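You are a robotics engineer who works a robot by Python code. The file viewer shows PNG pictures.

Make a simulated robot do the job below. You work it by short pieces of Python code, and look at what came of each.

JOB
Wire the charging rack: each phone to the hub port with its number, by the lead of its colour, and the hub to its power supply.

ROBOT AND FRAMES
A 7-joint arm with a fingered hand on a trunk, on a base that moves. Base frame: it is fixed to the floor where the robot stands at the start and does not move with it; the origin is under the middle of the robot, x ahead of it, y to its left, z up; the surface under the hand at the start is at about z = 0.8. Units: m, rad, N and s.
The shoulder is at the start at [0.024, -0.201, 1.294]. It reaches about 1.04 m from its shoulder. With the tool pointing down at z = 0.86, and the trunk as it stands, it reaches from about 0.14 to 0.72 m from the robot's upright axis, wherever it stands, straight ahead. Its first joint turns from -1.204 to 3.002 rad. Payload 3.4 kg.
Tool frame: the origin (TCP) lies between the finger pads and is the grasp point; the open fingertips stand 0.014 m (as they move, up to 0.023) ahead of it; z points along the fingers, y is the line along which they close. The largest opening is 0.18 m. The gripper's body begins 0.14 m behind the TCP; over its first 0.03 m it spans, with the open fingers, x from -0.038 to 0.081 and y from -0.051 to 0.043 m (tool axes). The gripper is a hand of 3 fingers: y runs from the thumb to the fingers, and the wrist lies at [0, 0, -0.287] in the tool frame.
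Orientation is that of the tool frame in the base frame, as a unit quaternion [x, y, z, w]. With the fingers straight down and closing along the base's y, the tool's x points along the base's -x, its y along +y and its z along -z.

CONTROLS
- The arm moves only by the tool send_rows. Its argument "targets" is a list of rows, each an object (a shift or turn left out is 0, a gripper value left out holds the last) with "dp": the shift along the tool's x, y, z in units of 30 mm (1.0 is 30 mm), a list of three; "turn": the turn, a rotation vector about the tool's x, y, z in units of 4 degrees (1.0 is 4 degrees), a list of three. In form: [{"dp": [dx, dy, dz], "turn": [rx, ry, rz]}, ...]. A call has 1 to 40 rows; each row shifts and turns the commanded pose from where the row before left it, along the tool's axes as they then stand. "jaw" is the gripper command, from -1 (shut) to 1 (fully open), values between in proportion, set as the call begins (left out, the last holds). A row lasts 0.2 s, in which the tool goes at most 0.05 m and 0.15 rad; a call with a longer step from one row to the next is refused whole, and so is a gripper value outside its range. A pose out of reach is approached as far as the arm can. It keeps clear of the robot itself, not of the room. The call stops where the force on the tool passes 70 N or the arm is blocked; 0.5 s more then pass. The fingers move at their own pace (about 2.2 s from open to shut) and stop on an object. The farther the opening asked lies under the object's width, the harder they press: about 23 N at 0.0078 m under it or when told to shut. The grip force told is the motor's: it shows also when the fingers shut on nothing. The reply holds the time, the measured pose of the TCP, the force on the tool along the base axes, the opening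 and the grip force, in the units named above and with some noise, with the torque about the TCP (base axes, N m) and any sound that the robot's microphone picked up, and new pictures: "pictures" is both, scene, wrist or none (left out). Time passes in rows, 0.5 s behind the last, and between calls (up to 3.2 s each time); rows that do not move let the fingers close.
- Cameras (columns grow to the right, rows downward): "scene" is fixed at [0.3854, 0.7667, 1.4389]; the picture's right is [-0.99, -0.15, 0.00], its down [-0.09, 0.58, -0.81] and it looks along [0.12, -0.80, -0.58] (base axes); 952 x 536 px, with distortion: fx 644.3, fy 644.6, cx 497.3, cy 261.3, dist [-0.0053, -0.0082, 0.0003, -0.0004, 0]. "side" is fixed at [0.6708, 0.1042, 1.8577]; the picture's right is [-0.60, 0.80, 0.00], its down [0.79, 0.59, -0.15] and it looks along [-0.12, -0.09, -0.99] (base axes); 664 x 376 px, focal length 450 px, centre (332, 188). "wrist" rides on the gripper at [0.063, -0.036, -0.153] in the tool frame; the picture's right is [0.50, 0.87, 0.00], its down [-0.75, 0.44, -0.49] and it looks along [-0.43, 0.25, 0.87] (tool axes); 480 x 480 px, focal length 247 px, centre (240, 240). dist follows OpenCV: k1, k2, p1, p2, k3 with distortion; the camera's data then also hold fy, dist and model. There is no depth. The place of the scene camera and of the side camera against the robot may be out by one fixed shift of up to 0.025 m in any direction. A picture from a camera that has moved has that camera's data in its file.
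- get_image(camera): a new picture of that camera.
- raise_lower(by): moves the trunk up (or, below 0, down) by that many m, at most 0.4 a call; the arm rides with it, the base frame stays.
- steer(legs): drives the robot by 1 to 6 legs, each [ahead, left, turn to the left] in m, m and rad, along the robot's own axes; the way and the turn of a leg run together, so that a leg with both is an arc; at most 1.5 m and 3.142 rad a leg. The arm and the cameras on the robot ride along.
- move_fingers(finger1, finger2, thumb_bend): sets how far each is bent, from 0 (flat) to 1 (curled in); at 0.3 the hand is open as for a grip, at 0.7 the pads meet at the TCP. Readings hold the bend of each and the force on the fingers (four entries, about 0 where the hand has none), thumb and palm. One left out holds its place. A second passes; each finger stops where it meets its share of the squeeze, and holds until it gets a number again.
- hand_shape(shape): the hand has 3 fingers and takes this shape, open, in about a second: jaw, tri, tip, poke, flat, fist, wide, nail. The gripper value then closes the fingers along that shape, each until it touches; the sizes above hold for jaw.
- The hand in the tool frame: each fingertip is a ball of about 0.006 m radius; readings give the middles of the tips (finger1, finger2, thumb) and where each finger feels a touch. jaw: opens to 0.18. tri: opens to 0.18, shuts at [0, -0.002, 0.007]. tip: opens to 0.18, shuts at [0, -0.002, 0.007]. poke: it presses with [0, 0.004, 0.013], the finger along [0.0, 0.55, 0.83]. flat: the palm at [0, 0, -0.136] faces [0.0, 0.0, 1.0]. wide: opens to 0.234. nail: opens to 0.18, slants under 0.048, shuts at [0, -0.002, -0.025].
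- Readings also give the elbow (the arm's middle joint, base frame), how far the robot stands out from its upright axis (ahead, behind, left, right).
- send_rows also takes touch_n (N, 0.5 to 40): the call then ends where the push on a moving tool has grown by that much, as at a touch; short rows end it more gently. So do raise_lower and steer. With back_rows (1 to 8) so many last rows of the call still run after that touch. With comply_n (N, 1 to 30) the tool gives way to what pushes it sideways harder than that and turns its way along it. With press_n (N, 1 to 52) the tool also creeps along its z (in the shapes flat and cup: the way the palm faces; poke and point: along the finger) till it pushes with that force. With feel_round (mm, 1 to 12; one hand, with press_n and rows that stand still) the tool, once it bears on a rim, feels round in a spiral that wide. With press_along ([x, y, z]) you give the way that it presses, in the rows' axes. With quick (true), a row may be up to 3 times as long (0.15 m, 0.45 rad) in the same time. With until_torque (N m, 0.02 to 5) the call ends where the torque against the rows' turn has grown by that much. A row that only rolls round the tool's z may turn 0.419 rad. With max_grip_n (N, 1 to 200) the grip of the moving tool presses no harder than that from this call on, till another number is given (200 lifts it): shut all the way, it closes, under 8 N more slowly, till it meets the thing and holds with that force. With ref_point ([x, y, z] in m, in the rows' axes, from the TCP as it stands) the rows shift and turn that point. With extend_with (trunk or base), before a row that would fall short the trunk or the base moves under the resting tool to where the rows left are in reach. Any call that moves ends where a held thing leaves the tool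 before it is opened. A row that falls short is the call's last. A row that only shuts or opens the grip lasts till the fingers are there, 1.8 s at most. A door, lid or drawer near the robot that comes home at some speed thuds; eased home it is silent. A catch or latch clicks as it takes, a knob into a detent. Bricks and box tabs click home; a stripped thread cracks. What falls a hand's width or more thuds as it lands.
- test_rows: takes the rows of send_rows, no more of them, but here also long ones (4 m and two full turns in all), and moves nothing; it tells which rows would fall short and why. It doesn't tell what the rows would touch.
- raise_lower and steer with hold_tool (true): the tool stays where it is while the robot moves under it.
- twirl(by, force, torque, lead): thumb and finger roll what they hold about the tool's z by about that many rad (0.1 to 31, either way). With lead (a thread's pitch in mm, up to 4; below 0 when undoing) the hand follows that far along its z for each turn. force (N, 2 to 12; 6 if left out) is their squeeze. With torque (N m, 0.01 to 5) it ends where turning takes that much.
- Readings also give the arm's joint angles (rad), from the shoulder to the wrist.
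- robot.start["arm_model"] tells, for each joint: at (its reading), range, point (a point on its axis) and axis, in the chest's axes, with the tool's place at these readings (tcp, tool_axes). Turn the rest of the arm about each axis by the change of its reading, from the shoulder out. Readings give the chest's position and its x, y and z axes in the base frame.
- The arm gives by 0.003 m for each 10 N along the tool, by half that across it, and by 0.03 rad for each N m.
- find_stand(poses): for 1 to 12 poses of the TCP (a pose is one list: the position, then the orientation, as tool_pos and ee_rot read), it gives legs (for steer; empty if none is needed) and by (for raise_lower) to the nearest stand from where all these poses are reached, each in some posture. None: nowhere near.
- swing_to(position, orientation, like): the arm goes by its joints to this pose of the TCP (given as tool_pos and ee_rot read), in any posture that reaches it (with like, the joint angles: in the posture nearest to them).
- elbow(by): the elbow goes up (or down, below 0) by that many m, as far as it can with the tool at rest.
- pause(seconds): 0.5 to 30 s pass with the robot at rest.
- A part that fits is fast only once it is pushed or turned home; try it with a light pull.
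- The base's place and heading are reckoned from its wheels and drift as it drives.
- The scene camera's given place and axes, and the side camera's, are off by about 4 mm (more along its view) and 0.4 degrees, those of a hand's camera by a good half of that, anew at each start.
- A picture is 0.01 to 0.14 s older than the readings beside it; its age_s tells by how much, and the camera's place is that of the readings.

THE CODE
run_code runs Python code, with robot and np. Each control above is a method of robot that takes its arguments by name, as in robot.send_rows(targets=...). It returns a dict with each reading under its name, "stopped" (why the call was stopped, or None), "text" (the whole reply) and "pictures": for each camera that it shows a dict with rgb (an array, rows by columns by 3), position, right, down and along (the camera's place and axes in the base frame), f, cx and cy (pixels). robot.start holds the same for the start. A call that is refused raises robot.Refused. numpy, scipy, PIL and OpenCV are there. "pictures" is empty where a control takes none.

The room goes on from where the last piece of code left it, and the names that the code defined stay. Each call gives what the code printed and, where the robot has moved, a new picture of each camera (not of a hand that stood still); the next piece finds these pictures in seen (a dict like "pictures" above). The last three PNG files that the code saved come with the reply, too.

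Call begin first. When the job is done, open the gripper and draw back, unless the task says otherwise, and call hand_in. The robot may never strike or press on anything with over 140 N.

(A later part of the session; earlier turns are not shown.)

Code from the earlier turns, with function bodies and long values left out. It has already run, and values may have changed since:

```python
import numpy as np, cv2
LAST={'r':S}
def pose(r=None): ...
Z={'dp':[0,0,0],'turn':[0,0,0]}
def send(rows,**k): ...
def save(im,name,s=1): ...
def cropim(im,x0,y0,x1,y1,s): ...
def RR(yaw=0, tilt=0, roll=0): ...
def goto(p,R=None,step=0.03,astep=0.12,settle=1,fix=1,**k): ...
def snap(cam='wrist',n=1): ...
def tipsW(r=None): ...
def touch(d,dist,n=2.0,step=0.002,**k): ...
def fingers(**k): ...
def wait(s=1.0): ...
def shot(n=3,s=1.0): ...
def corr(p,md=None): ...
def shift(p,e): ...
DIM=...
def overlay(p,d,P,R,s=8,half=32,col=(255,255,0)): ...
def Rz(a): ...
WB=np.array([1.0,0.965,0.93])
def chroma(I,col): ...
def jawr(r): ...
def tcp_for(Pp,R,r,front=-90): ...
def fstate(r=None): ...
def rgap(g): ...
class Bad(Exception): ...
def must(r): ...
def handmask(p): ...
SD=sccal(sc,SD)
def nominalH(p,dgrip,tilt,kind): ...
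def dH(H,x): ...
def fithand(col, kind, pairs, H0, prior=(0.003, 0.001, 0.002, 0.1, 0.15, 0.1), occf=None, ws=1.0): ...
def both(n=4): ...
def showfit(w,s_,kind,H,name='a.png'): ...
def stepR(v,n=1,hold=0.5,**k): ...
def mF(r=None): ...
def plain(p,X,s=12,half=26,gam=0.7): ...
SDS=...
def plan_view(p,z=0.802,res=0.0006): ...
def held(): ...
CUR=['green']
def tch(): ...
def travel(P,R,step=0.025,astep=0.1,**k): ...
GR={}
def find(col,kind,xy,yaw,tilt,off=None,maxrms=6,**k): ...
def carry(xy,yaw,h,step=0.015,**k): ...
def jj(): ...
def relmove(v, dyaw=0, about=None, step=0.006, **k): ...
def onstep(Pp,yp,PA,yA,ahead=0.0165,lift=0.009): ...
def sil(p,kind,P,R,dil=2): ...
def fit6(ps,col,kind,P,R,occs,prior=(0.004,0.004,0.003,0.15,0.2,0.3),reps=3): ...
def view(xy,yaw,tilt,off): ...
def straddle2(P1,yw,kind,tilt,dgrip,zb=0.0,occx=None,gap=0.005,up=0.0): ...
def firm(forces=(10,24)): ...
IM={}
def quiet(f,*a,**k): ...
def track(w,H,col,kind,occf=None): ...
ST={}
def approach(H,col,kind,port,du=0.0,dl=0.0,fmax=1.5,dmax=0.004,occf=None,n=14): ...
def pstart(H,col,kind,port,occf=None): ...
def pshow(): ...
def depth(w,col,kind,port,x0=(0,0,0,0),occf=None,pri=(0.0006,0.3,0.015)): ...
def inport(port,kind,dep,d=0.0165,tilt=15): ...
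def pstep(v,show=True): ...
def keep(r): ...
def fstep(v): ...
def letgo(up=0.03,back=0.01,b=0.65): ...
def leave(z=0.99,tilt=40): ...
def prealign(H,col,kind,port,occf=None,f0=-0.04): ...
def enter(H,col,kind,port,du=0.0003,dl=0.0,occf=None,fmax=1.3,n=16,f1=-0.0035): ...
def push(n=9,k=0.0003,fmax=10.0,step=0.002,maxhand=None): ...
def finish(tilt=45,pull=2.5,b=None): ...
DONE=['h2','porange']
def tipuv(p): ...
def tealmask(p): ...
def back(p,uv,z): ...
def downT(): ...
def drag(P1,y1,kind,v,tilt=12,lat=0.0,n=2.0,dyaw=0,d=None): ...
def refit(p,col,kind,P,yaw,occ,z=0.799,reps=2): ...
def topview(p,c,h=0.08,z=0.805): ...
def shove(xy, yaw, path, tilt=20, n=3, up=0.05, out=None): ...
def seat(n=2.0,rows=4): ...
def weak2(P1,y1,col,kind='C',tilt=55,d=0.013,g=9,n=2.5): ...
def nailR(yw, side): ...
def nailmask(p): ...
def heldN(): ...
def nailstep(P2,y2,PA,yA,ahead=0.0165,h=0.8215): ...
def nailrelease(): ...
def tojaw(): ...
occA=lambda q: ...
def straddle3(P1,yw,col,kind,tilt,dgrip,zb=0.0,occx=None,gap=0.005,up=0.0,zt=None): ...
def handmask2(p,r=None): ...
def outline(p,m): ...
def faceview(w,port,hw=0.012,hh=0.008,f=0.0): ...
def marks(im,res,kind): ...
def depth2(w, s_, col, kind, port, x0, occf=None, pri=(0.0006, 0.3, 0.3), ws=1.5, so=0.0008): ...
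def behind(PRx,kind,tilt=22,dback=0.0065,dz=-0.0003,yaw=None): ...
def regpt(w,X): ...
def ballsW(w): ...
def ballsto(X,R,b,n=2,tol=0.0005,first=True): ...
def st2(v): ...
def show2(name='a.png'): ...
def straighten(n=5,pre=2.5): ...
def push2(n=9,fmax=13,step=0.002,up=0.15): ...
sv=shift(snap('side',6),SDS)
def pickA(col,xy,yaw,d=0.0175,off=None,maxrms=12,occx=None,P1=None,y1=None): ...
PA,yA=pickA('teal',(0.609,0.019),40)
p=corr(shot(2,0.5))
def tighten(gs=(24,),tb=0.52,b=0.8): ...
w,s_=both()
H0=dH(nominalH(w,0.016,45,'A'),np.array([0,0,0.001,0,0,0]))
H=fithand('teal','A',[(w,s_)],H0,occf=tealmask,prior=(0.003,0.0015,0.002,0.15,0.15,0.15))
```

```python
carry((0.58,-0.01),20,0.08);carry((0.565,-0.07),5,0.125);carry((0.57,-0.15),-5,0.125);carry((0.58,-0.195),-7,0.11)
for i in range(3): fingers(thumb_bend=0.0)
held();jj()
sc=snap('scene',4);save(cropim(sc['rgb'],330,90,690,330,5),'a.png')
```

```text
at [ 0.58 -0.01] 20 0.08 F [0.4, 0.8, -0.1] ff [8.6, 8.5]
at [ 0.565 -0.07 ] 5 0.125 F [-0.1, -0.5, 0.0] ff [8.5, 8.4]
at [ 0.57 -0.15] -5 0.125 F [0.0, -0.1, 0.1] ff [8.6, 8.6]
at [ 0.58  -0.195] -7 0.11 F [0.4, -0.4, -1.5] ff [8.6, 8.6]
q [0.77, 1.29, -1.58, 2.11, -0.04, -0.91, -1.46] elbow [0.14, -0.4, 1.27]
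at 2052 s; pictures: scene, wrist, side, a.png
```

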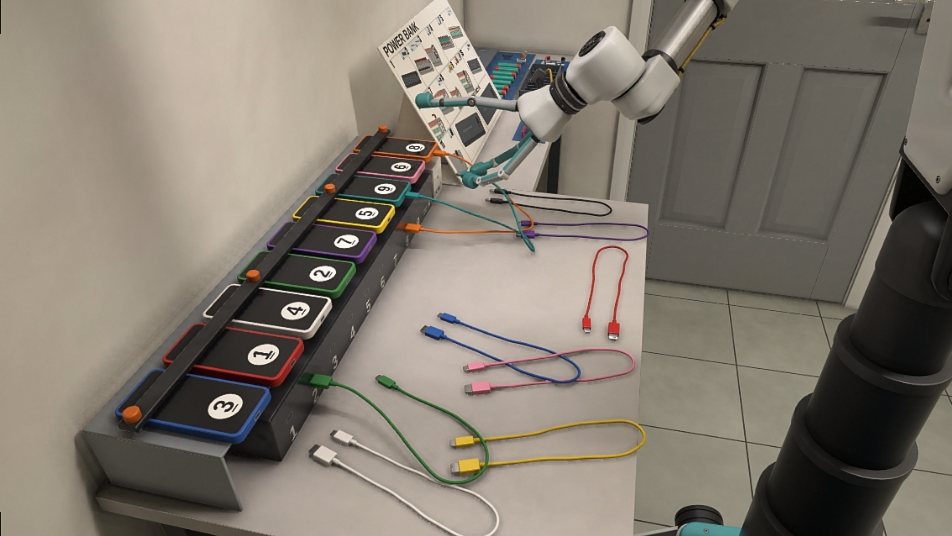

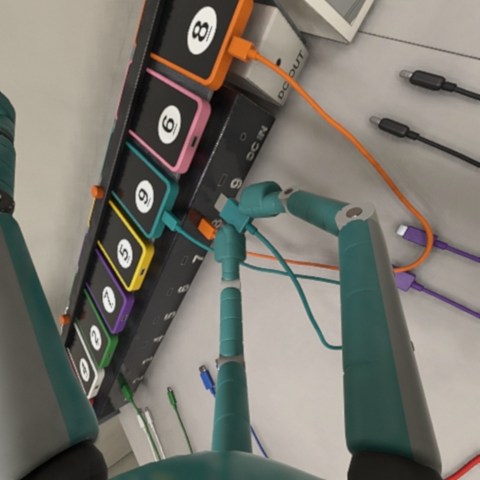

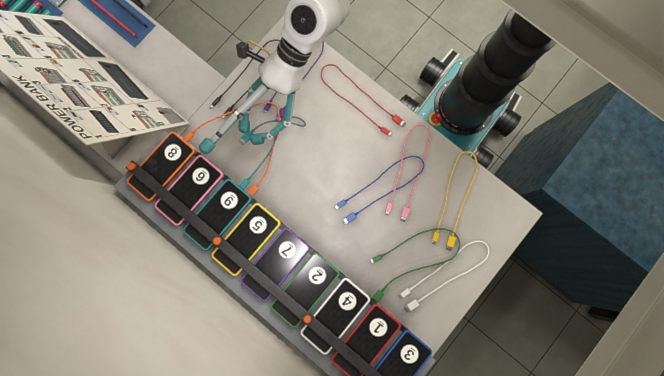

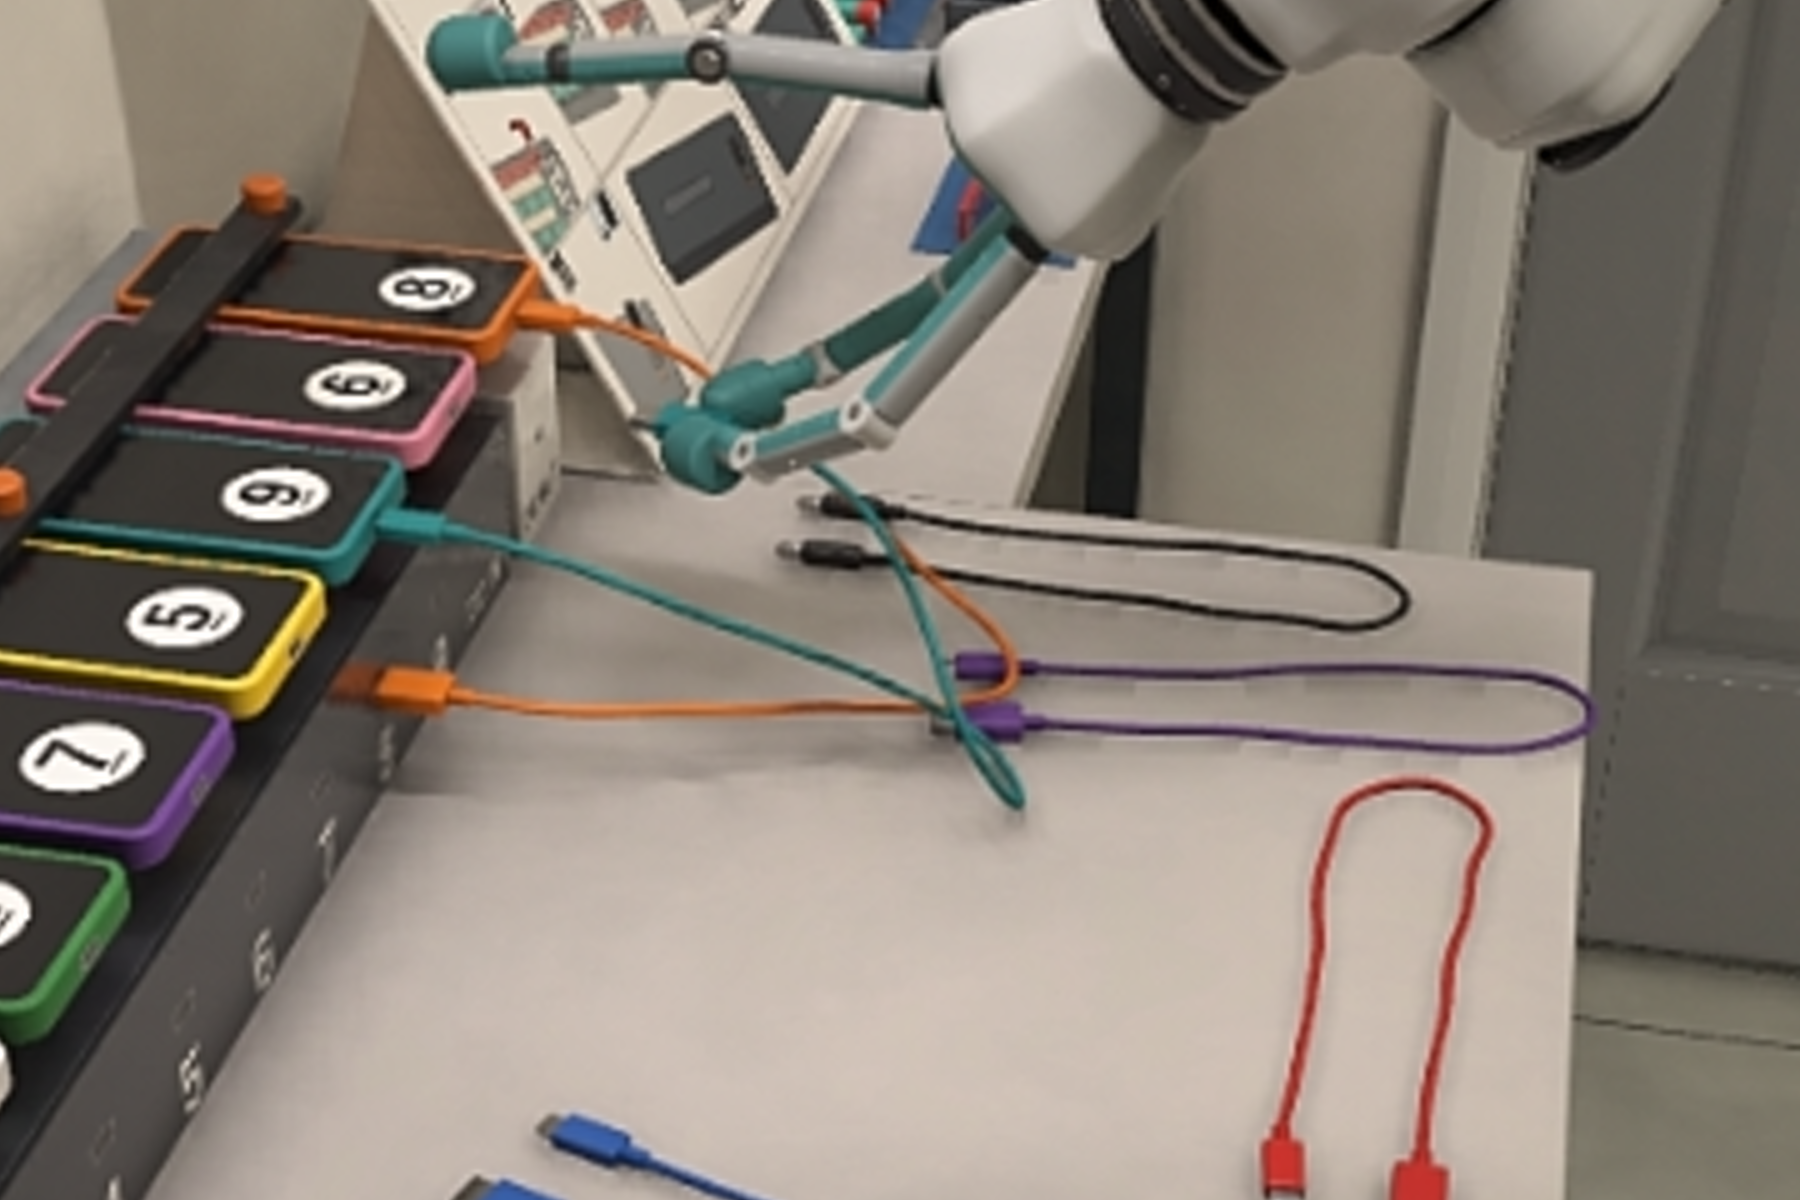

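```python
carry((0.595,-0.198),-7,0.06)
H,w=prealign(H,'teal','A','h9',occf=tealmask)
```

```text
at [ 0.595 -0.198] -7 0.06 F [-0.2, -0.5, -0.5] ff [8.6, 8.6]
q [0.74, 1.13, -1.58, 1.87, -0.04, -0.83, -1.45] elbow [0.18, -0.38, 1.23]
reg ['h7', 'h9', 'dcin', 'pyellow', 'Lteal', 'ppink', 'Lpink'] shift mm [0.5 1.3 0.7] res px 0.39
in hand: d(f,l,u) mm [ 0.3 -0.4  0.1] roll,pitch,yaw [ 1.4 -1.1 -1.7] +- [0.32 0.23 0.42] [2.2 1.5 0.8] rms 6.6
nose to h9 (f,l,u) mm [-38.21  -0.29   2.26] roll,pitch,yaw [ 1.4 -1.3 -2. ]
aligned [-12.72  -0.9   -0.15]
reg ['h9', 'dcin', 'pyellow', 'Lteal', 'ppink', 'Lpink'] shift mm [0.9 1.1 1.3] res px 0.54
in hand: d(f,l,u) mm [-0.1  0.3 -0.1] roll,pitch,yaw [2.6 1.3 0.8] +- [0.27 0.21 0.38] [1.8 1.3 0.6] rms 5.7
nose to h9 (f,l,u) mm [-12.81  -0.36  -0.39] roll,pitch,yaw [2.7 1.4 0.8]
at 2062 s; pictures: scene, wrist, side, b.png
```

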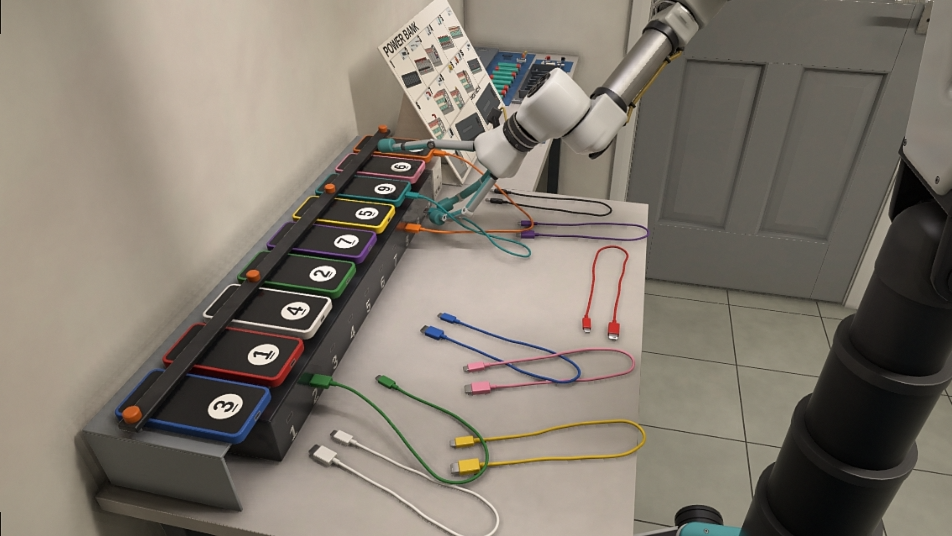

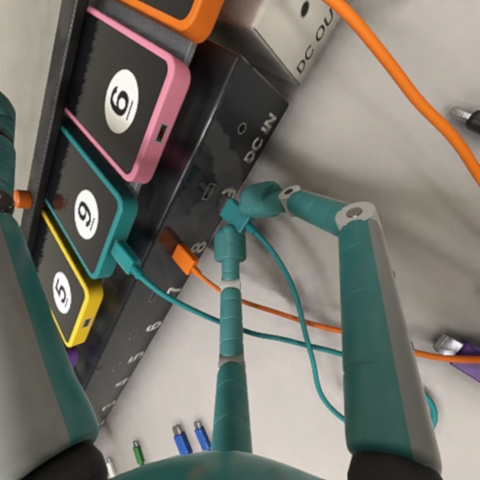

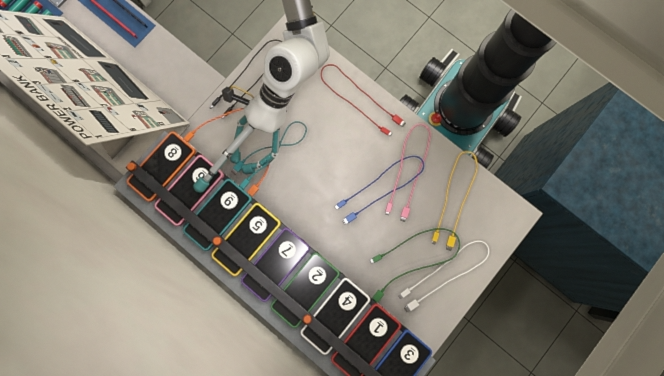

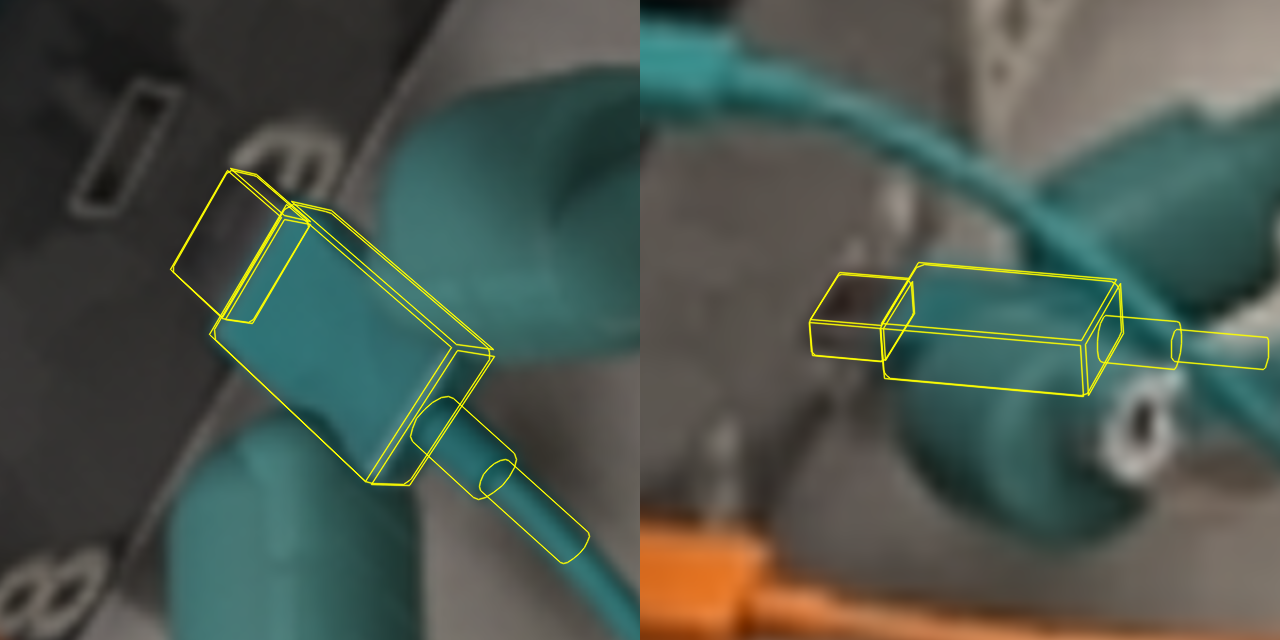

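```python
o0,x,F=enter(H,'teal','A','h9',occf=tealmask)
o0,x,F=push(n=5,k=0.0003,fmax=6.0,step=0.0017);fstate()
```

```text
aligned [-2.77  0.77 -0.3 ]
   [-2.9  0.8 -0.3] [-0.3  0.1  0. ]
   [-2.8 -0.5  0.1] [-0.4  0.1  0.2]
   [-2.  -0.3 -0.4] [-0.5  0.6 -0. ]
   [-1.5  0.8  1.1] [-0.3  0.5  0. ]
   [-1.9  0.5  0.1] [-0.2  0.2  0.1]
   [-1.  -0.5  0.6] [-0.2  0.5 -0.2]
   [-0.1  0.3 -0.3] [-1.1  0.1  0.1]
   [0.3 0.4 0.3] [-1.7  0.2  0. ]
hand [0.3 0.4 0.3] depth 0.0 side 0.1 pitch 0 yaw -1 rms 5 F [-1.9 -0.   0. ] ff [8.9, 8.9]  
hand [ 1.6 -0.3  1.2] depth 0.9 side 0.1 pitch 0 yaw -1 rms 4 F [-3.2  0.7  0.3] ff [8.8, 9.4]  
hand [ 2.4 -0.6  1. ] depth 1.2 side 0.1 pitch 0 yaw 0 rms 5 F [-3.9  0.8  0.6] ff [8.7, 9.6]  
hand [ 3.6 -0.5  1.4] depth 1.6 side 0.2 pitch -0 yaw 0 rms 5 F [-5.2  1.2  0.9] ff [8.9, 9.7]  
hand [4.5 0.2 2.4] depth 2.4 side 0.4 pitch 0 yaw -1 rms 5 F [-6.4  0.4  1. ] ff [9.0, 9.3]  
tips [[11.2, 4.0, 5.2], [-12.5, 3.6, 4.8], [-0.2, -136.9, -14.4]] f 9.0 9.3 0.0 g 8.8 w 0.128 F [-6.17, 0.54, 0.93] z 0.8489
at 2083 s; pictures: scene, wrist, side, a.png
```

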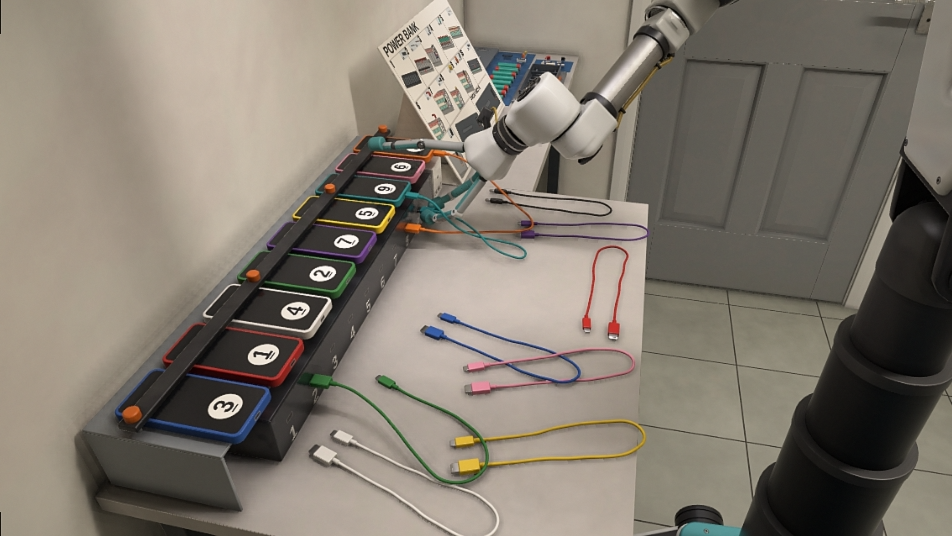

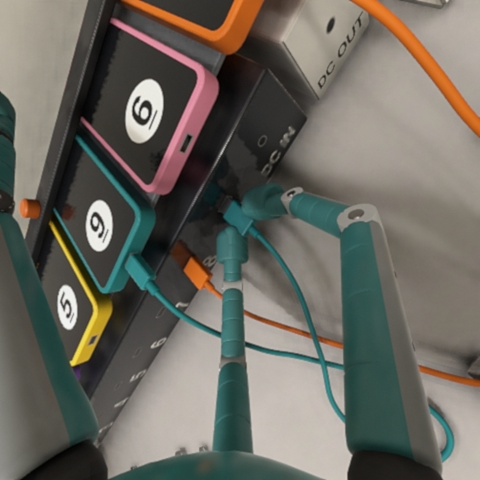

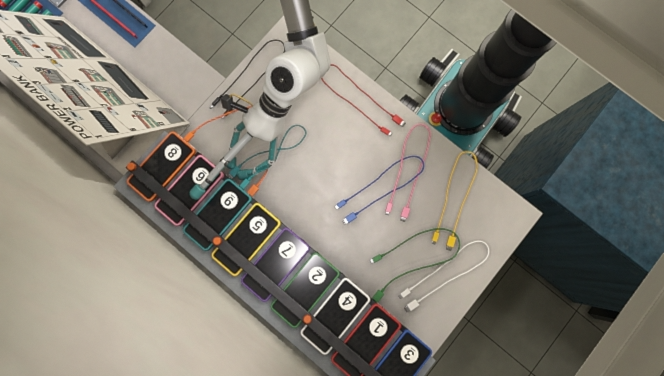

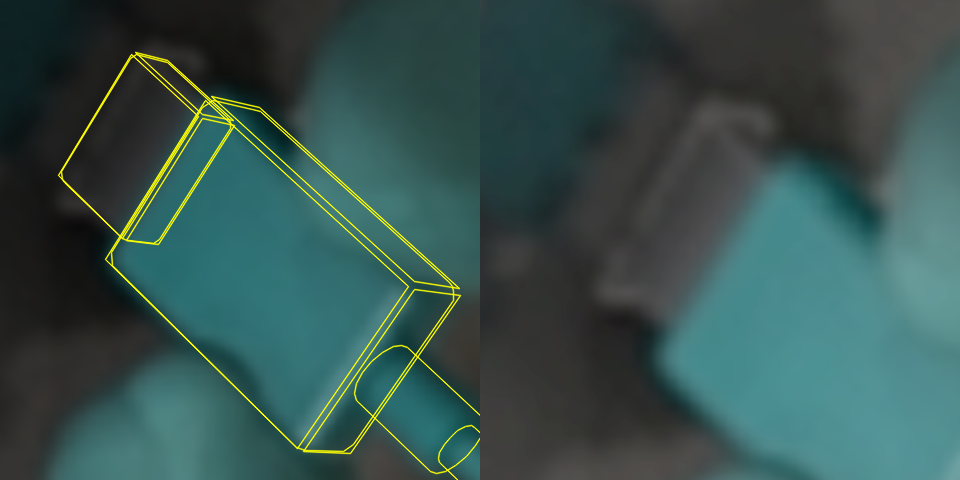

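```python
o0,x,F=push(n=5,k=0.00025,fmax=11.5,step=0.0025);fstate()
```

```text
hand [6.1 0.3 1.5] depth 2.7 side 0.3 pitch 0 yaw -0 rms 4 F [-7.4  1.   1. ] ff [9.0, 9.7]  
hand [7.5 0.4 2.2] depth 3.4 side 0.3 pitch 0 yaw -1 rms 5 F [-9.4  0.9  1.3] ff [9.3, 9.6]  
hand [11.7 -0.4  3.7] depth 5.4 side 0.4 pitch 0 yaw -1 rms 6 F [-7.   1.6  0.7] ff [7.6, 8.8]  
hand [14.1 -0.5  2.7] depth 5.5 side 0.4 pitch -0 yaw 0 rms 5 F [-9.1  1.5  1.4] ff [7.8, 9.5]  
   HEARD snap at 2090.8
hand [16.8 -0.4  2.6] depth 7.6 side 0.2 pitch -0 yaw -0 rms 5 F [-8.7  1.3  1.3] ff [8.1, 9.3]  {'heard': 'snap'}
tips [[11.7, 5.4, 4.9], [-11.4, 5.3, 5.4], [-0.2, -136.9, -14.4]] f 8.1 9.3 0.1 g 8.3 w 0.1294 F [-8.47, 1.54, 1.23] z 0.8504
at 2091 s; pictures: scene, wrist, side, a.png
```

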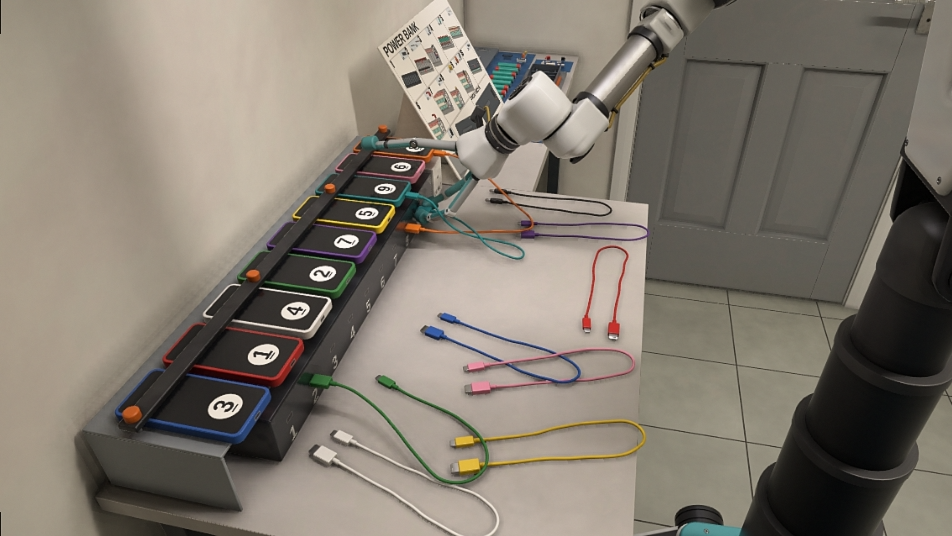

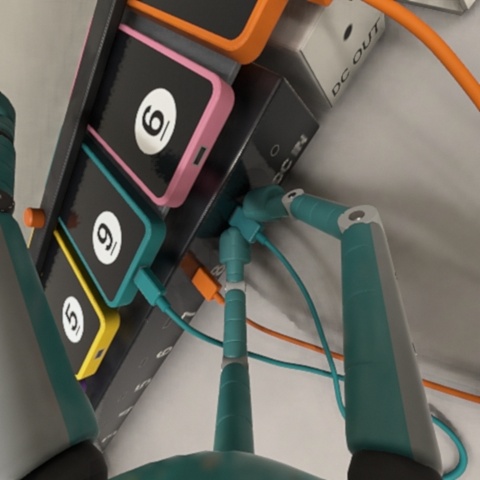

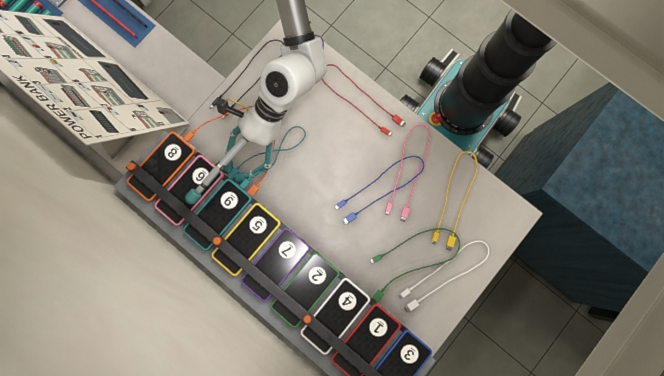

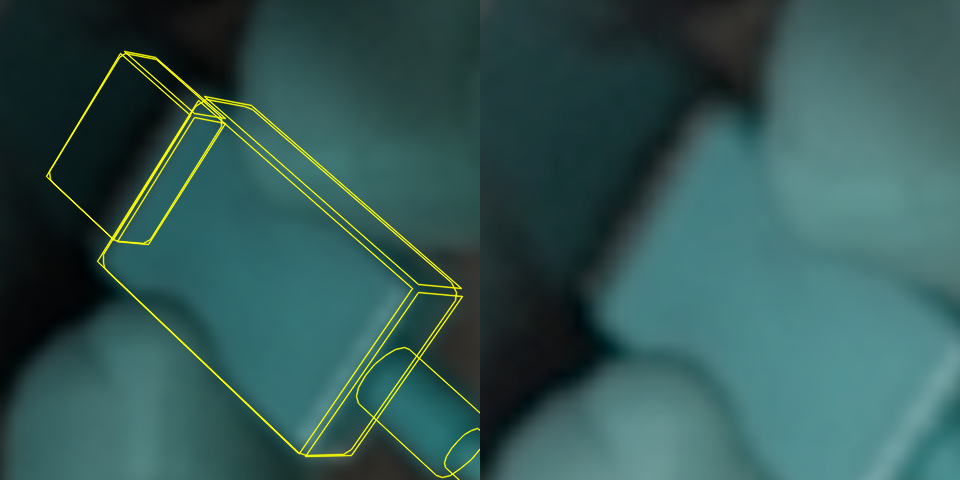

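```python
o0,x,F=pstep([0.002,0.0005,0.0008]);o0,x,F=pstep([0.0015,0.0003,0.0005]);fstate();print(LAST['r'].get('touch'));save(pshow(),'a.png')
```

```text
hand [18.5 -0.2  2.9] depth 8.8 side 0.2 pitch 0 yaw -0 rms 5 F [-9.6  0.6  1.3] ff [8.8, 9.3]  
hand [19.5 -0.1  3. ] depth 9.0 side 0.2 pitch 0 yaw -0 rms 5 F [-9.5  0.8  1. ] ff [8.8, 9.0]  
tips [[11.7, 5.4, 4.9], [-11.1, 5.8, 5.4], [-0.2, -136.9, -14.4]] f 8.8 9.0 0.1 g 9.3 w 0.1293 F [-9.31, 1.08, 1.0] z 0.8505
[[0.0075, 0.0062, 0.0047], [-0.0077, 0.006, 0.0055], None]
at 2093 s; pictures: scene, wrist, side, a.png
```

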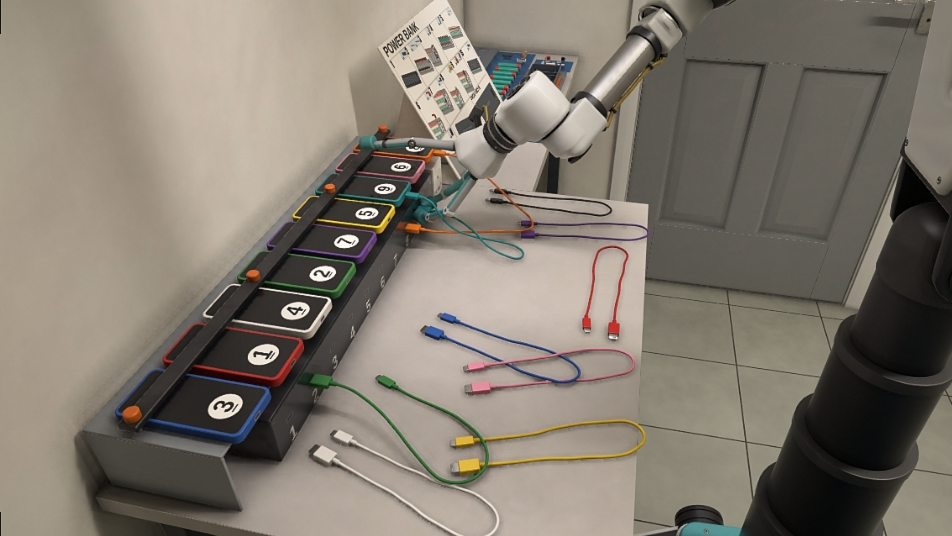

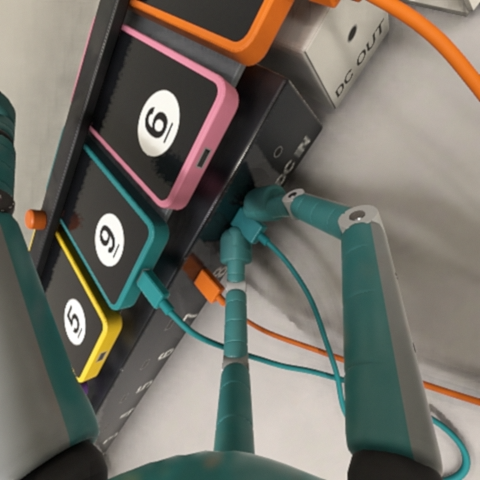

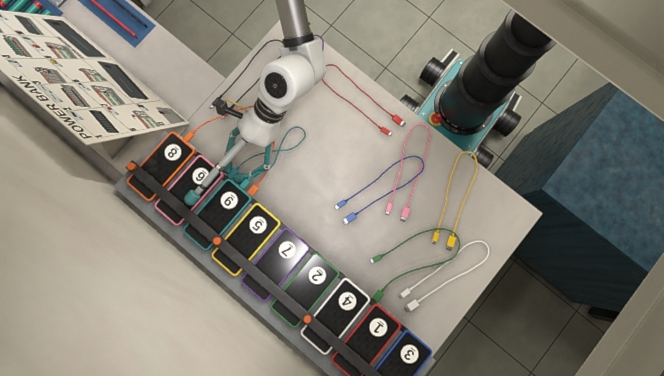

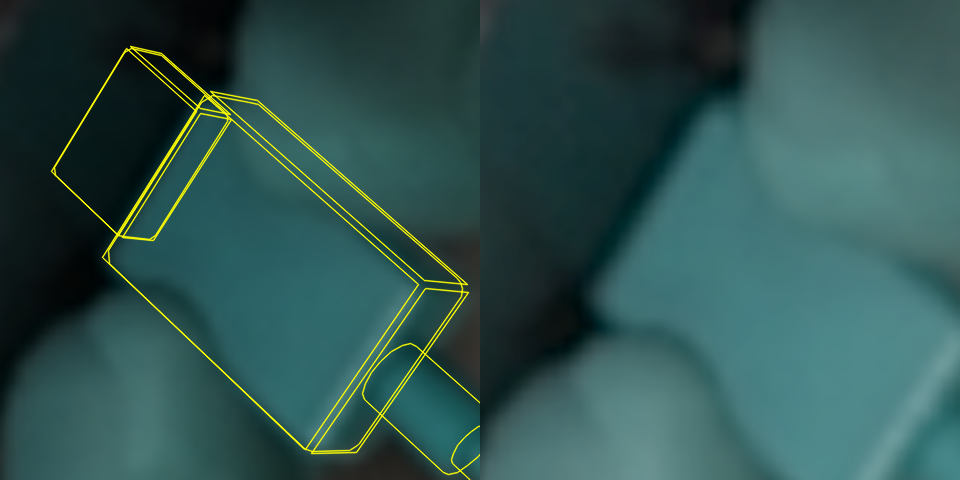

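```python
finish(45)
w,s_=both(4);x,PRx=depth2(w,s_,'teal','A','h9',np.r_[ST['x'][:4]],tealmask)
P,R=pose();travel(P+[-0.015,-0.012,0.03],R,step=0.008)
leave();print(DONE)
travel([0.50,-0.30,1.10],RR(-20,30,-90),step=0.02)
sv=shift(snap('side',6),SDS);save(plan_view(sv),'plan.png')
```

```text
F [-6.5 -0.7  1.1] [8.8, 8.1]
  F [-3.  -0.3 -0.2] [8.4, 7.8]
  F [ 0.9  0.2 -0. ] [7.8, 7.8]
  F [ 2.9 -0.4 -0.8] [7.8, 7.6]
  F [-0.2  0.2 -1.7] [8.1, 7.2]
  F [-2.7 -0.9  0.4] [8.6, 7.7]
  F [-4.3 -0.8 -0.8] [9.0, 8.4]
tips [[18.9, 11.0, 7.0], [-19.2, 10.8, 6.1], [0.2, -138.0, -15.3]] f 0.0 0.0 0.0 g 0.0 w 0.1366 F [-0.06, -0.13, -0.14] z 0.8505
reg ['h7', 'dcin', 'dcout', 'pyellow', 'Lyellow', 'Lteal', 'ppink', 'Lpink'] shift mm [0.7 0.7 0.1] res px 0.32
depth 9.3 side 0.3 pitch 0.4 yaw -0.1 sceneoff 0.1 rms 5.0
['h2', 'porange', 'h8', 'pteal', 'h9']
at 2119 s; pictures: scene, wrist, side, a.png, plan.png
```

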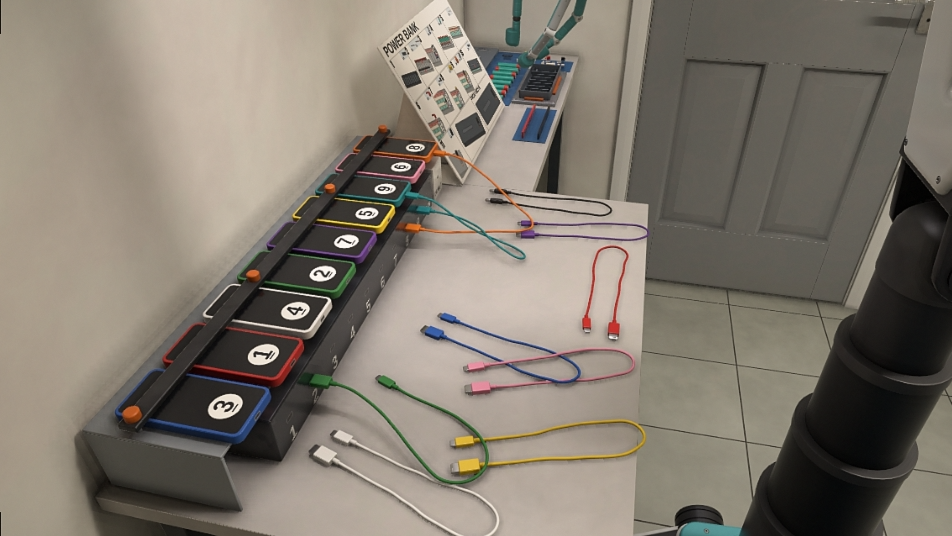

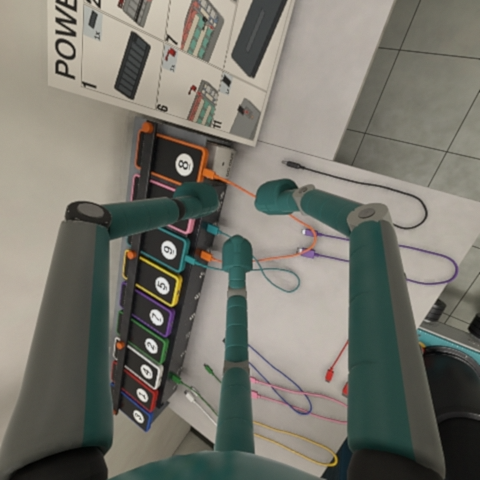

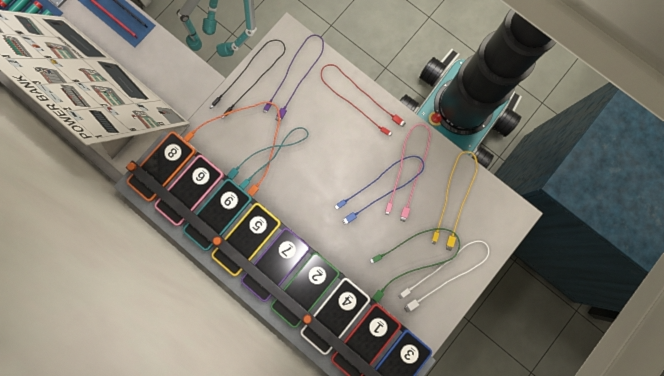

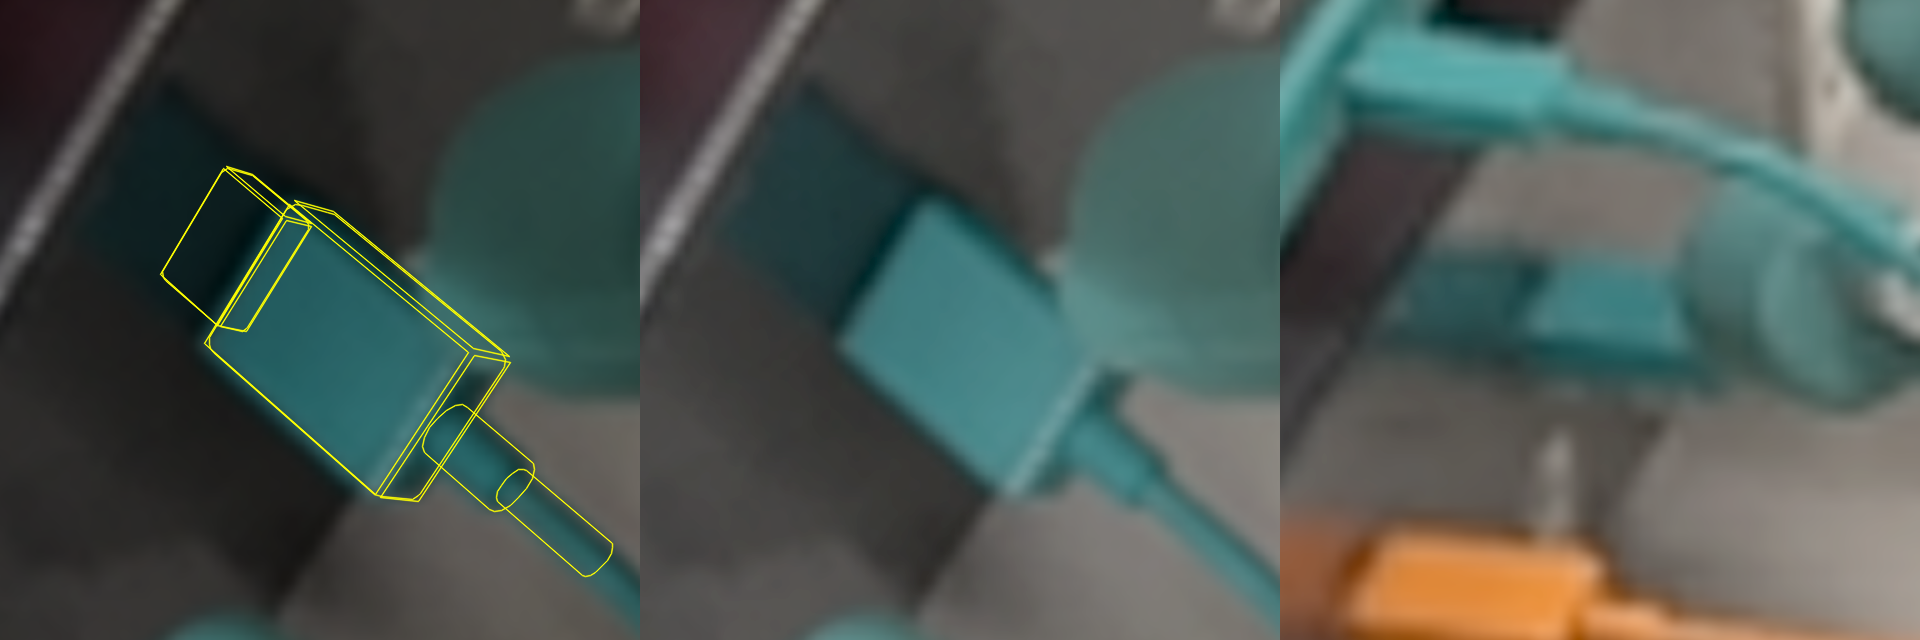

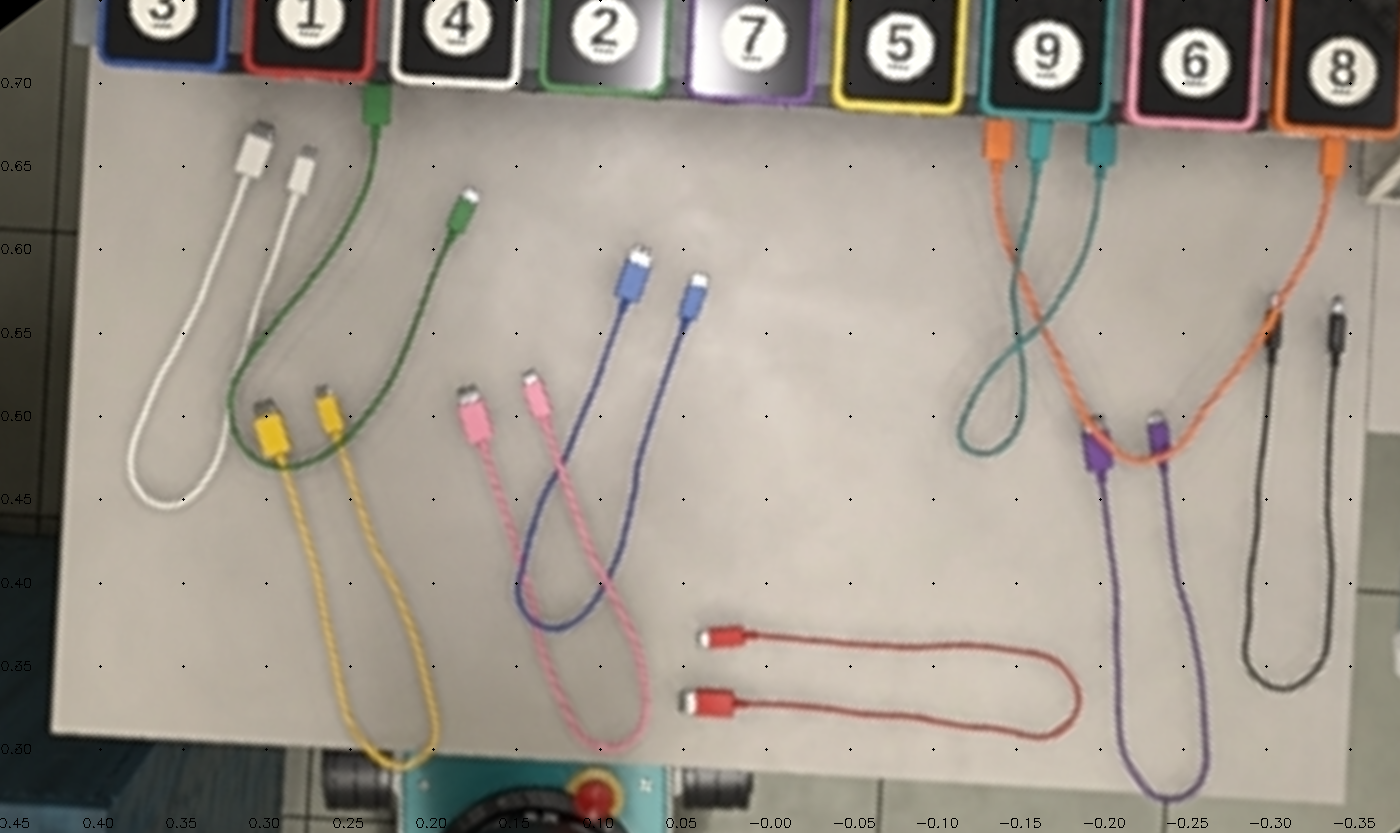

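```python
travel([0.47,-0.17,0.98],RR(7,45,-90),step=0.02);jj()
p=view(np.array([0.48,-0.215]),7,45,(-0.05,0.07,0.075));jj();s_=shift(snap('scene',6),SD)
save(np.hstack([topview(p,(0.48,-0.215),0.1),plain(s_,[0.48,-0.215,0.805],16,20)]),'a.png')
```

```text
q [0.78, 1.6, -1.7, 2.4, -0.22, -0.74, -1.52] elbow [0.06, -0.43, 1.36]
q [0.77, 1.43, -1.99, 2.2, -0.62, -0.8, -1.17] elbow [0.1, -0.42, 1.3]
at 2125 s; pictures: scene, wrist, side, a.png
```

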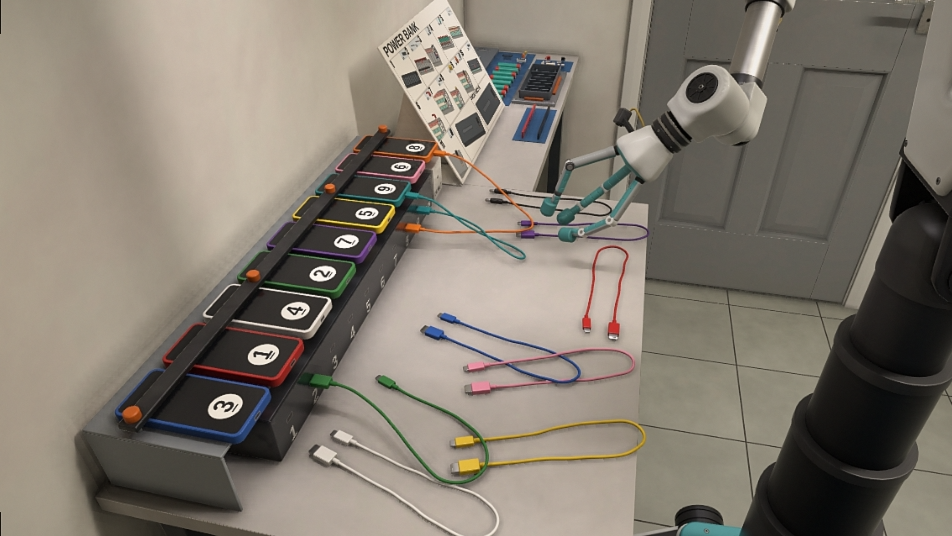

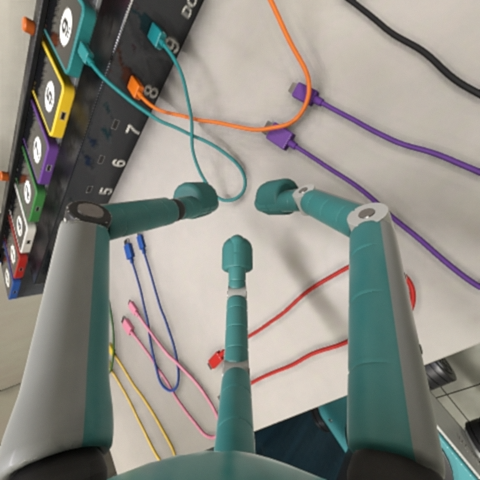

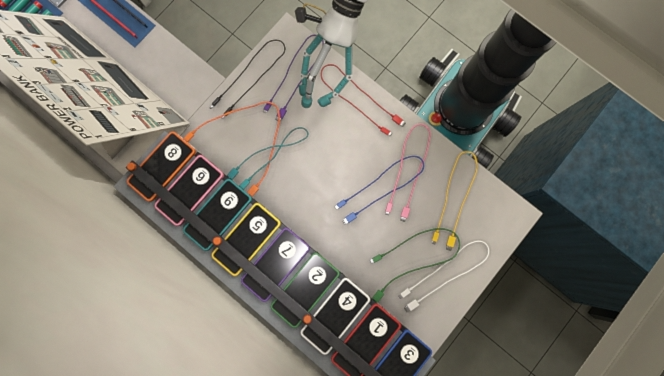

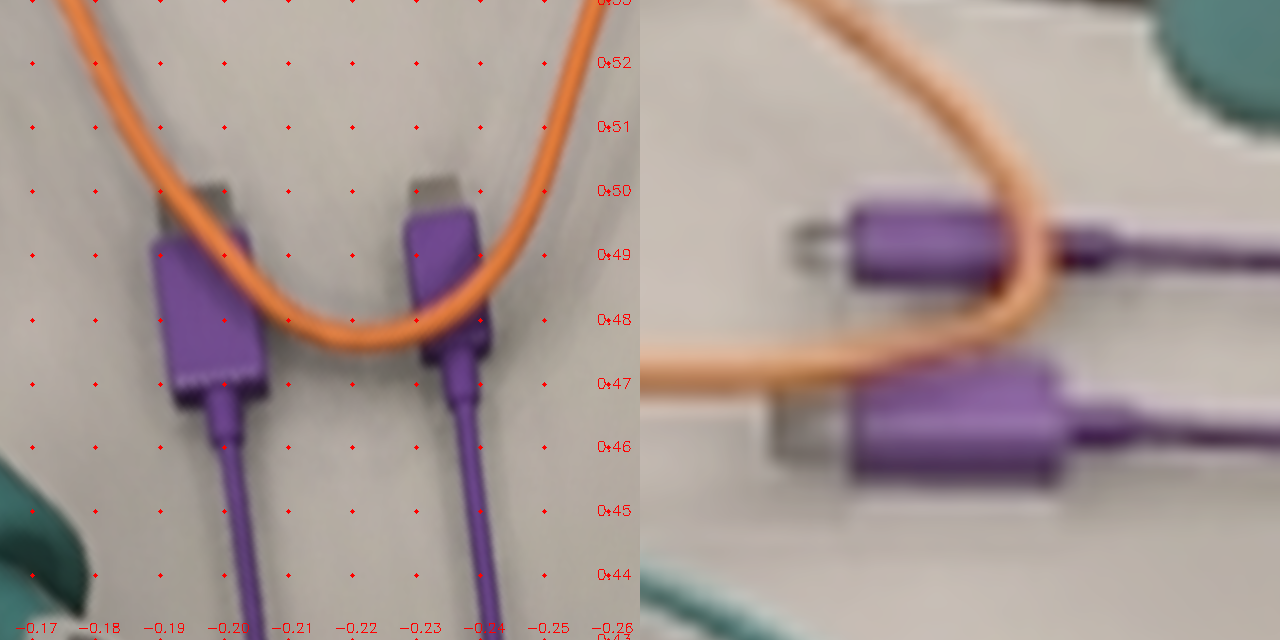

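```python
def colmask(p,col,th=25,dil=2):
    im=p['rgb'].astype(float);g=chroma(im,col);c=im/WB;c-=c.mean(2,keepdims=True);m=((g>th)&(g>0.8*np.sqrt((c**2).sum(2)))).astype(np.uint8)
    return cv2.dilate(m,np.ones((2*dil+1,2*dil+1),np.uint8))
occO=lambda q:colmask(q,'orange',12)
PA,yA=refit(p,'purple','A',np.array([0.4925,-0.196,0.8025]),np.radians(8),np.maximum(handmask(p),occO(p)))
PC,yC=refit(p,'purple','C',np.array([0.4965,-0.2335,0.8018]),np.radians(8),np.maximum(handmask(p),occO(p)))
def slidein(P1,yw,col,kind,dgrip,back=0.024,tilt=45,gap=0.006,occx=None):
    d=DIM[kind];r0=rgap(d['W']);R=RR(np.degrees(yw),tilt,-90);G=P1+Rz(yw).apply([-dgrip-back,0,0]);G[2]=0.808;CUR[0]=col
    travel(tcp_for(G+[0,0,0.035],R,r0),R,step=0.015,jaw=jawr(rgap(d['W']+gap)),max_grip_n=20)
    must(goto(tcp_for(G+[0,0,0.012],R,r0),R,fix=0,step=0.006));fingers(thumb_bend=0.55)
    r=touch([0,0,-1],0.02,n=1.5,step=0.0015);T=tipsW();print('down',r['stopped'] is not None,T[:,2].round(4))
    if T[:2,2].min()>0.8105: raise Bad('touched high')
    stepR([0,0,0.001],hold=0)
    for part in (0.45,1.0):
        p=corr(shot(2,0.6));occ=handmask(p)
        if occx: occ=np.maximum(occ,occx(p))
        P2,y2=refit(p,col,kind,P1,yw,occ,reps=3);T=tipsW();c=(T[0]+T[1])/2;e=Rz(-yw).apply(P2+Rz(y2).apply([-dgrip,0,0])-c);e[0]-=0.5*(rgap(d['W']+gap)-r0)*np.cos(np.radians(tilt));e[2]=0
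        print('to go',(e*1000).round(1));IM['re']=overlay(p,d,P2,Rz(y2),8,40)
        if abs(e[1])>0.004: raise Bad('off')
        e[0]*=part;r=touch(Rz(yw).apply(e),np.linalg.norm(e),n=2.5,step=0.003);must(r)
    return P2,y2
PA,yA=slidein(PA,yA,'purple','A',0.0185,occx=occO)
send([Z],max_grip_n=10);fingers(thumb_bend=0.55);ST['F0']=mF(wait(0.8));seat(2.0,3)
fingers(finger1=0.8,finger2=0.8);fingers(thumb_bend=0.53);fstate();tch()
GR.update(col='purple',kind='A',tilt=45,d=0.0165,strong=True)
p=corr(shot(2,0.5));save(np.hstack([IM['re'],plain(p,PA,8,40),plain(shift(snap('scene',4),SD),PA,16,20)]),'a.png')
```

```text
refit purple A [ 0.4925 -0.1958] 8.8 rms 3.9
refit purple C [ 0.4977 -0.2337] 7.9 rms 4.5
down True [0.8076 0.807  0.8416]
refit purple A [ 0.4913 -0.1962] 9.1 rms 5.3
to go [24.3  1.9  0. ]
refit purple A [ 0.491  -0.1968] 9.0 rms 5.2
to go [13.9 -2.6  0. ]
Traceback (most recent call last):
  File "code204", line 22, in <module>
    PA,yA=slidein(PA,yA,'purple','A',0.0185,occx=occO)
          ~~~~~~~^^^^^^^^^^^^^^^^^^^^^^^^^^^^^^^^^^^^^
  File "code204", line 20, in slidein
    e[0]*=part;r=touch(Rz(yw).apply(e),np.linalg.norm(e),n=2.5,step=0.003);must(r)
                                                                           ~~~~^^^
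  File "code37", line 4, in must
    if r['stopped']: raise Bad(r['stopped'])
                     ^^^^^^^^^^^^^^^^^^^^^^^
Bad: stopped in row 5: the held thing left the tool; the commanded pose is now the measured one
at 2135 s; pictures: scene, wrist, side
```

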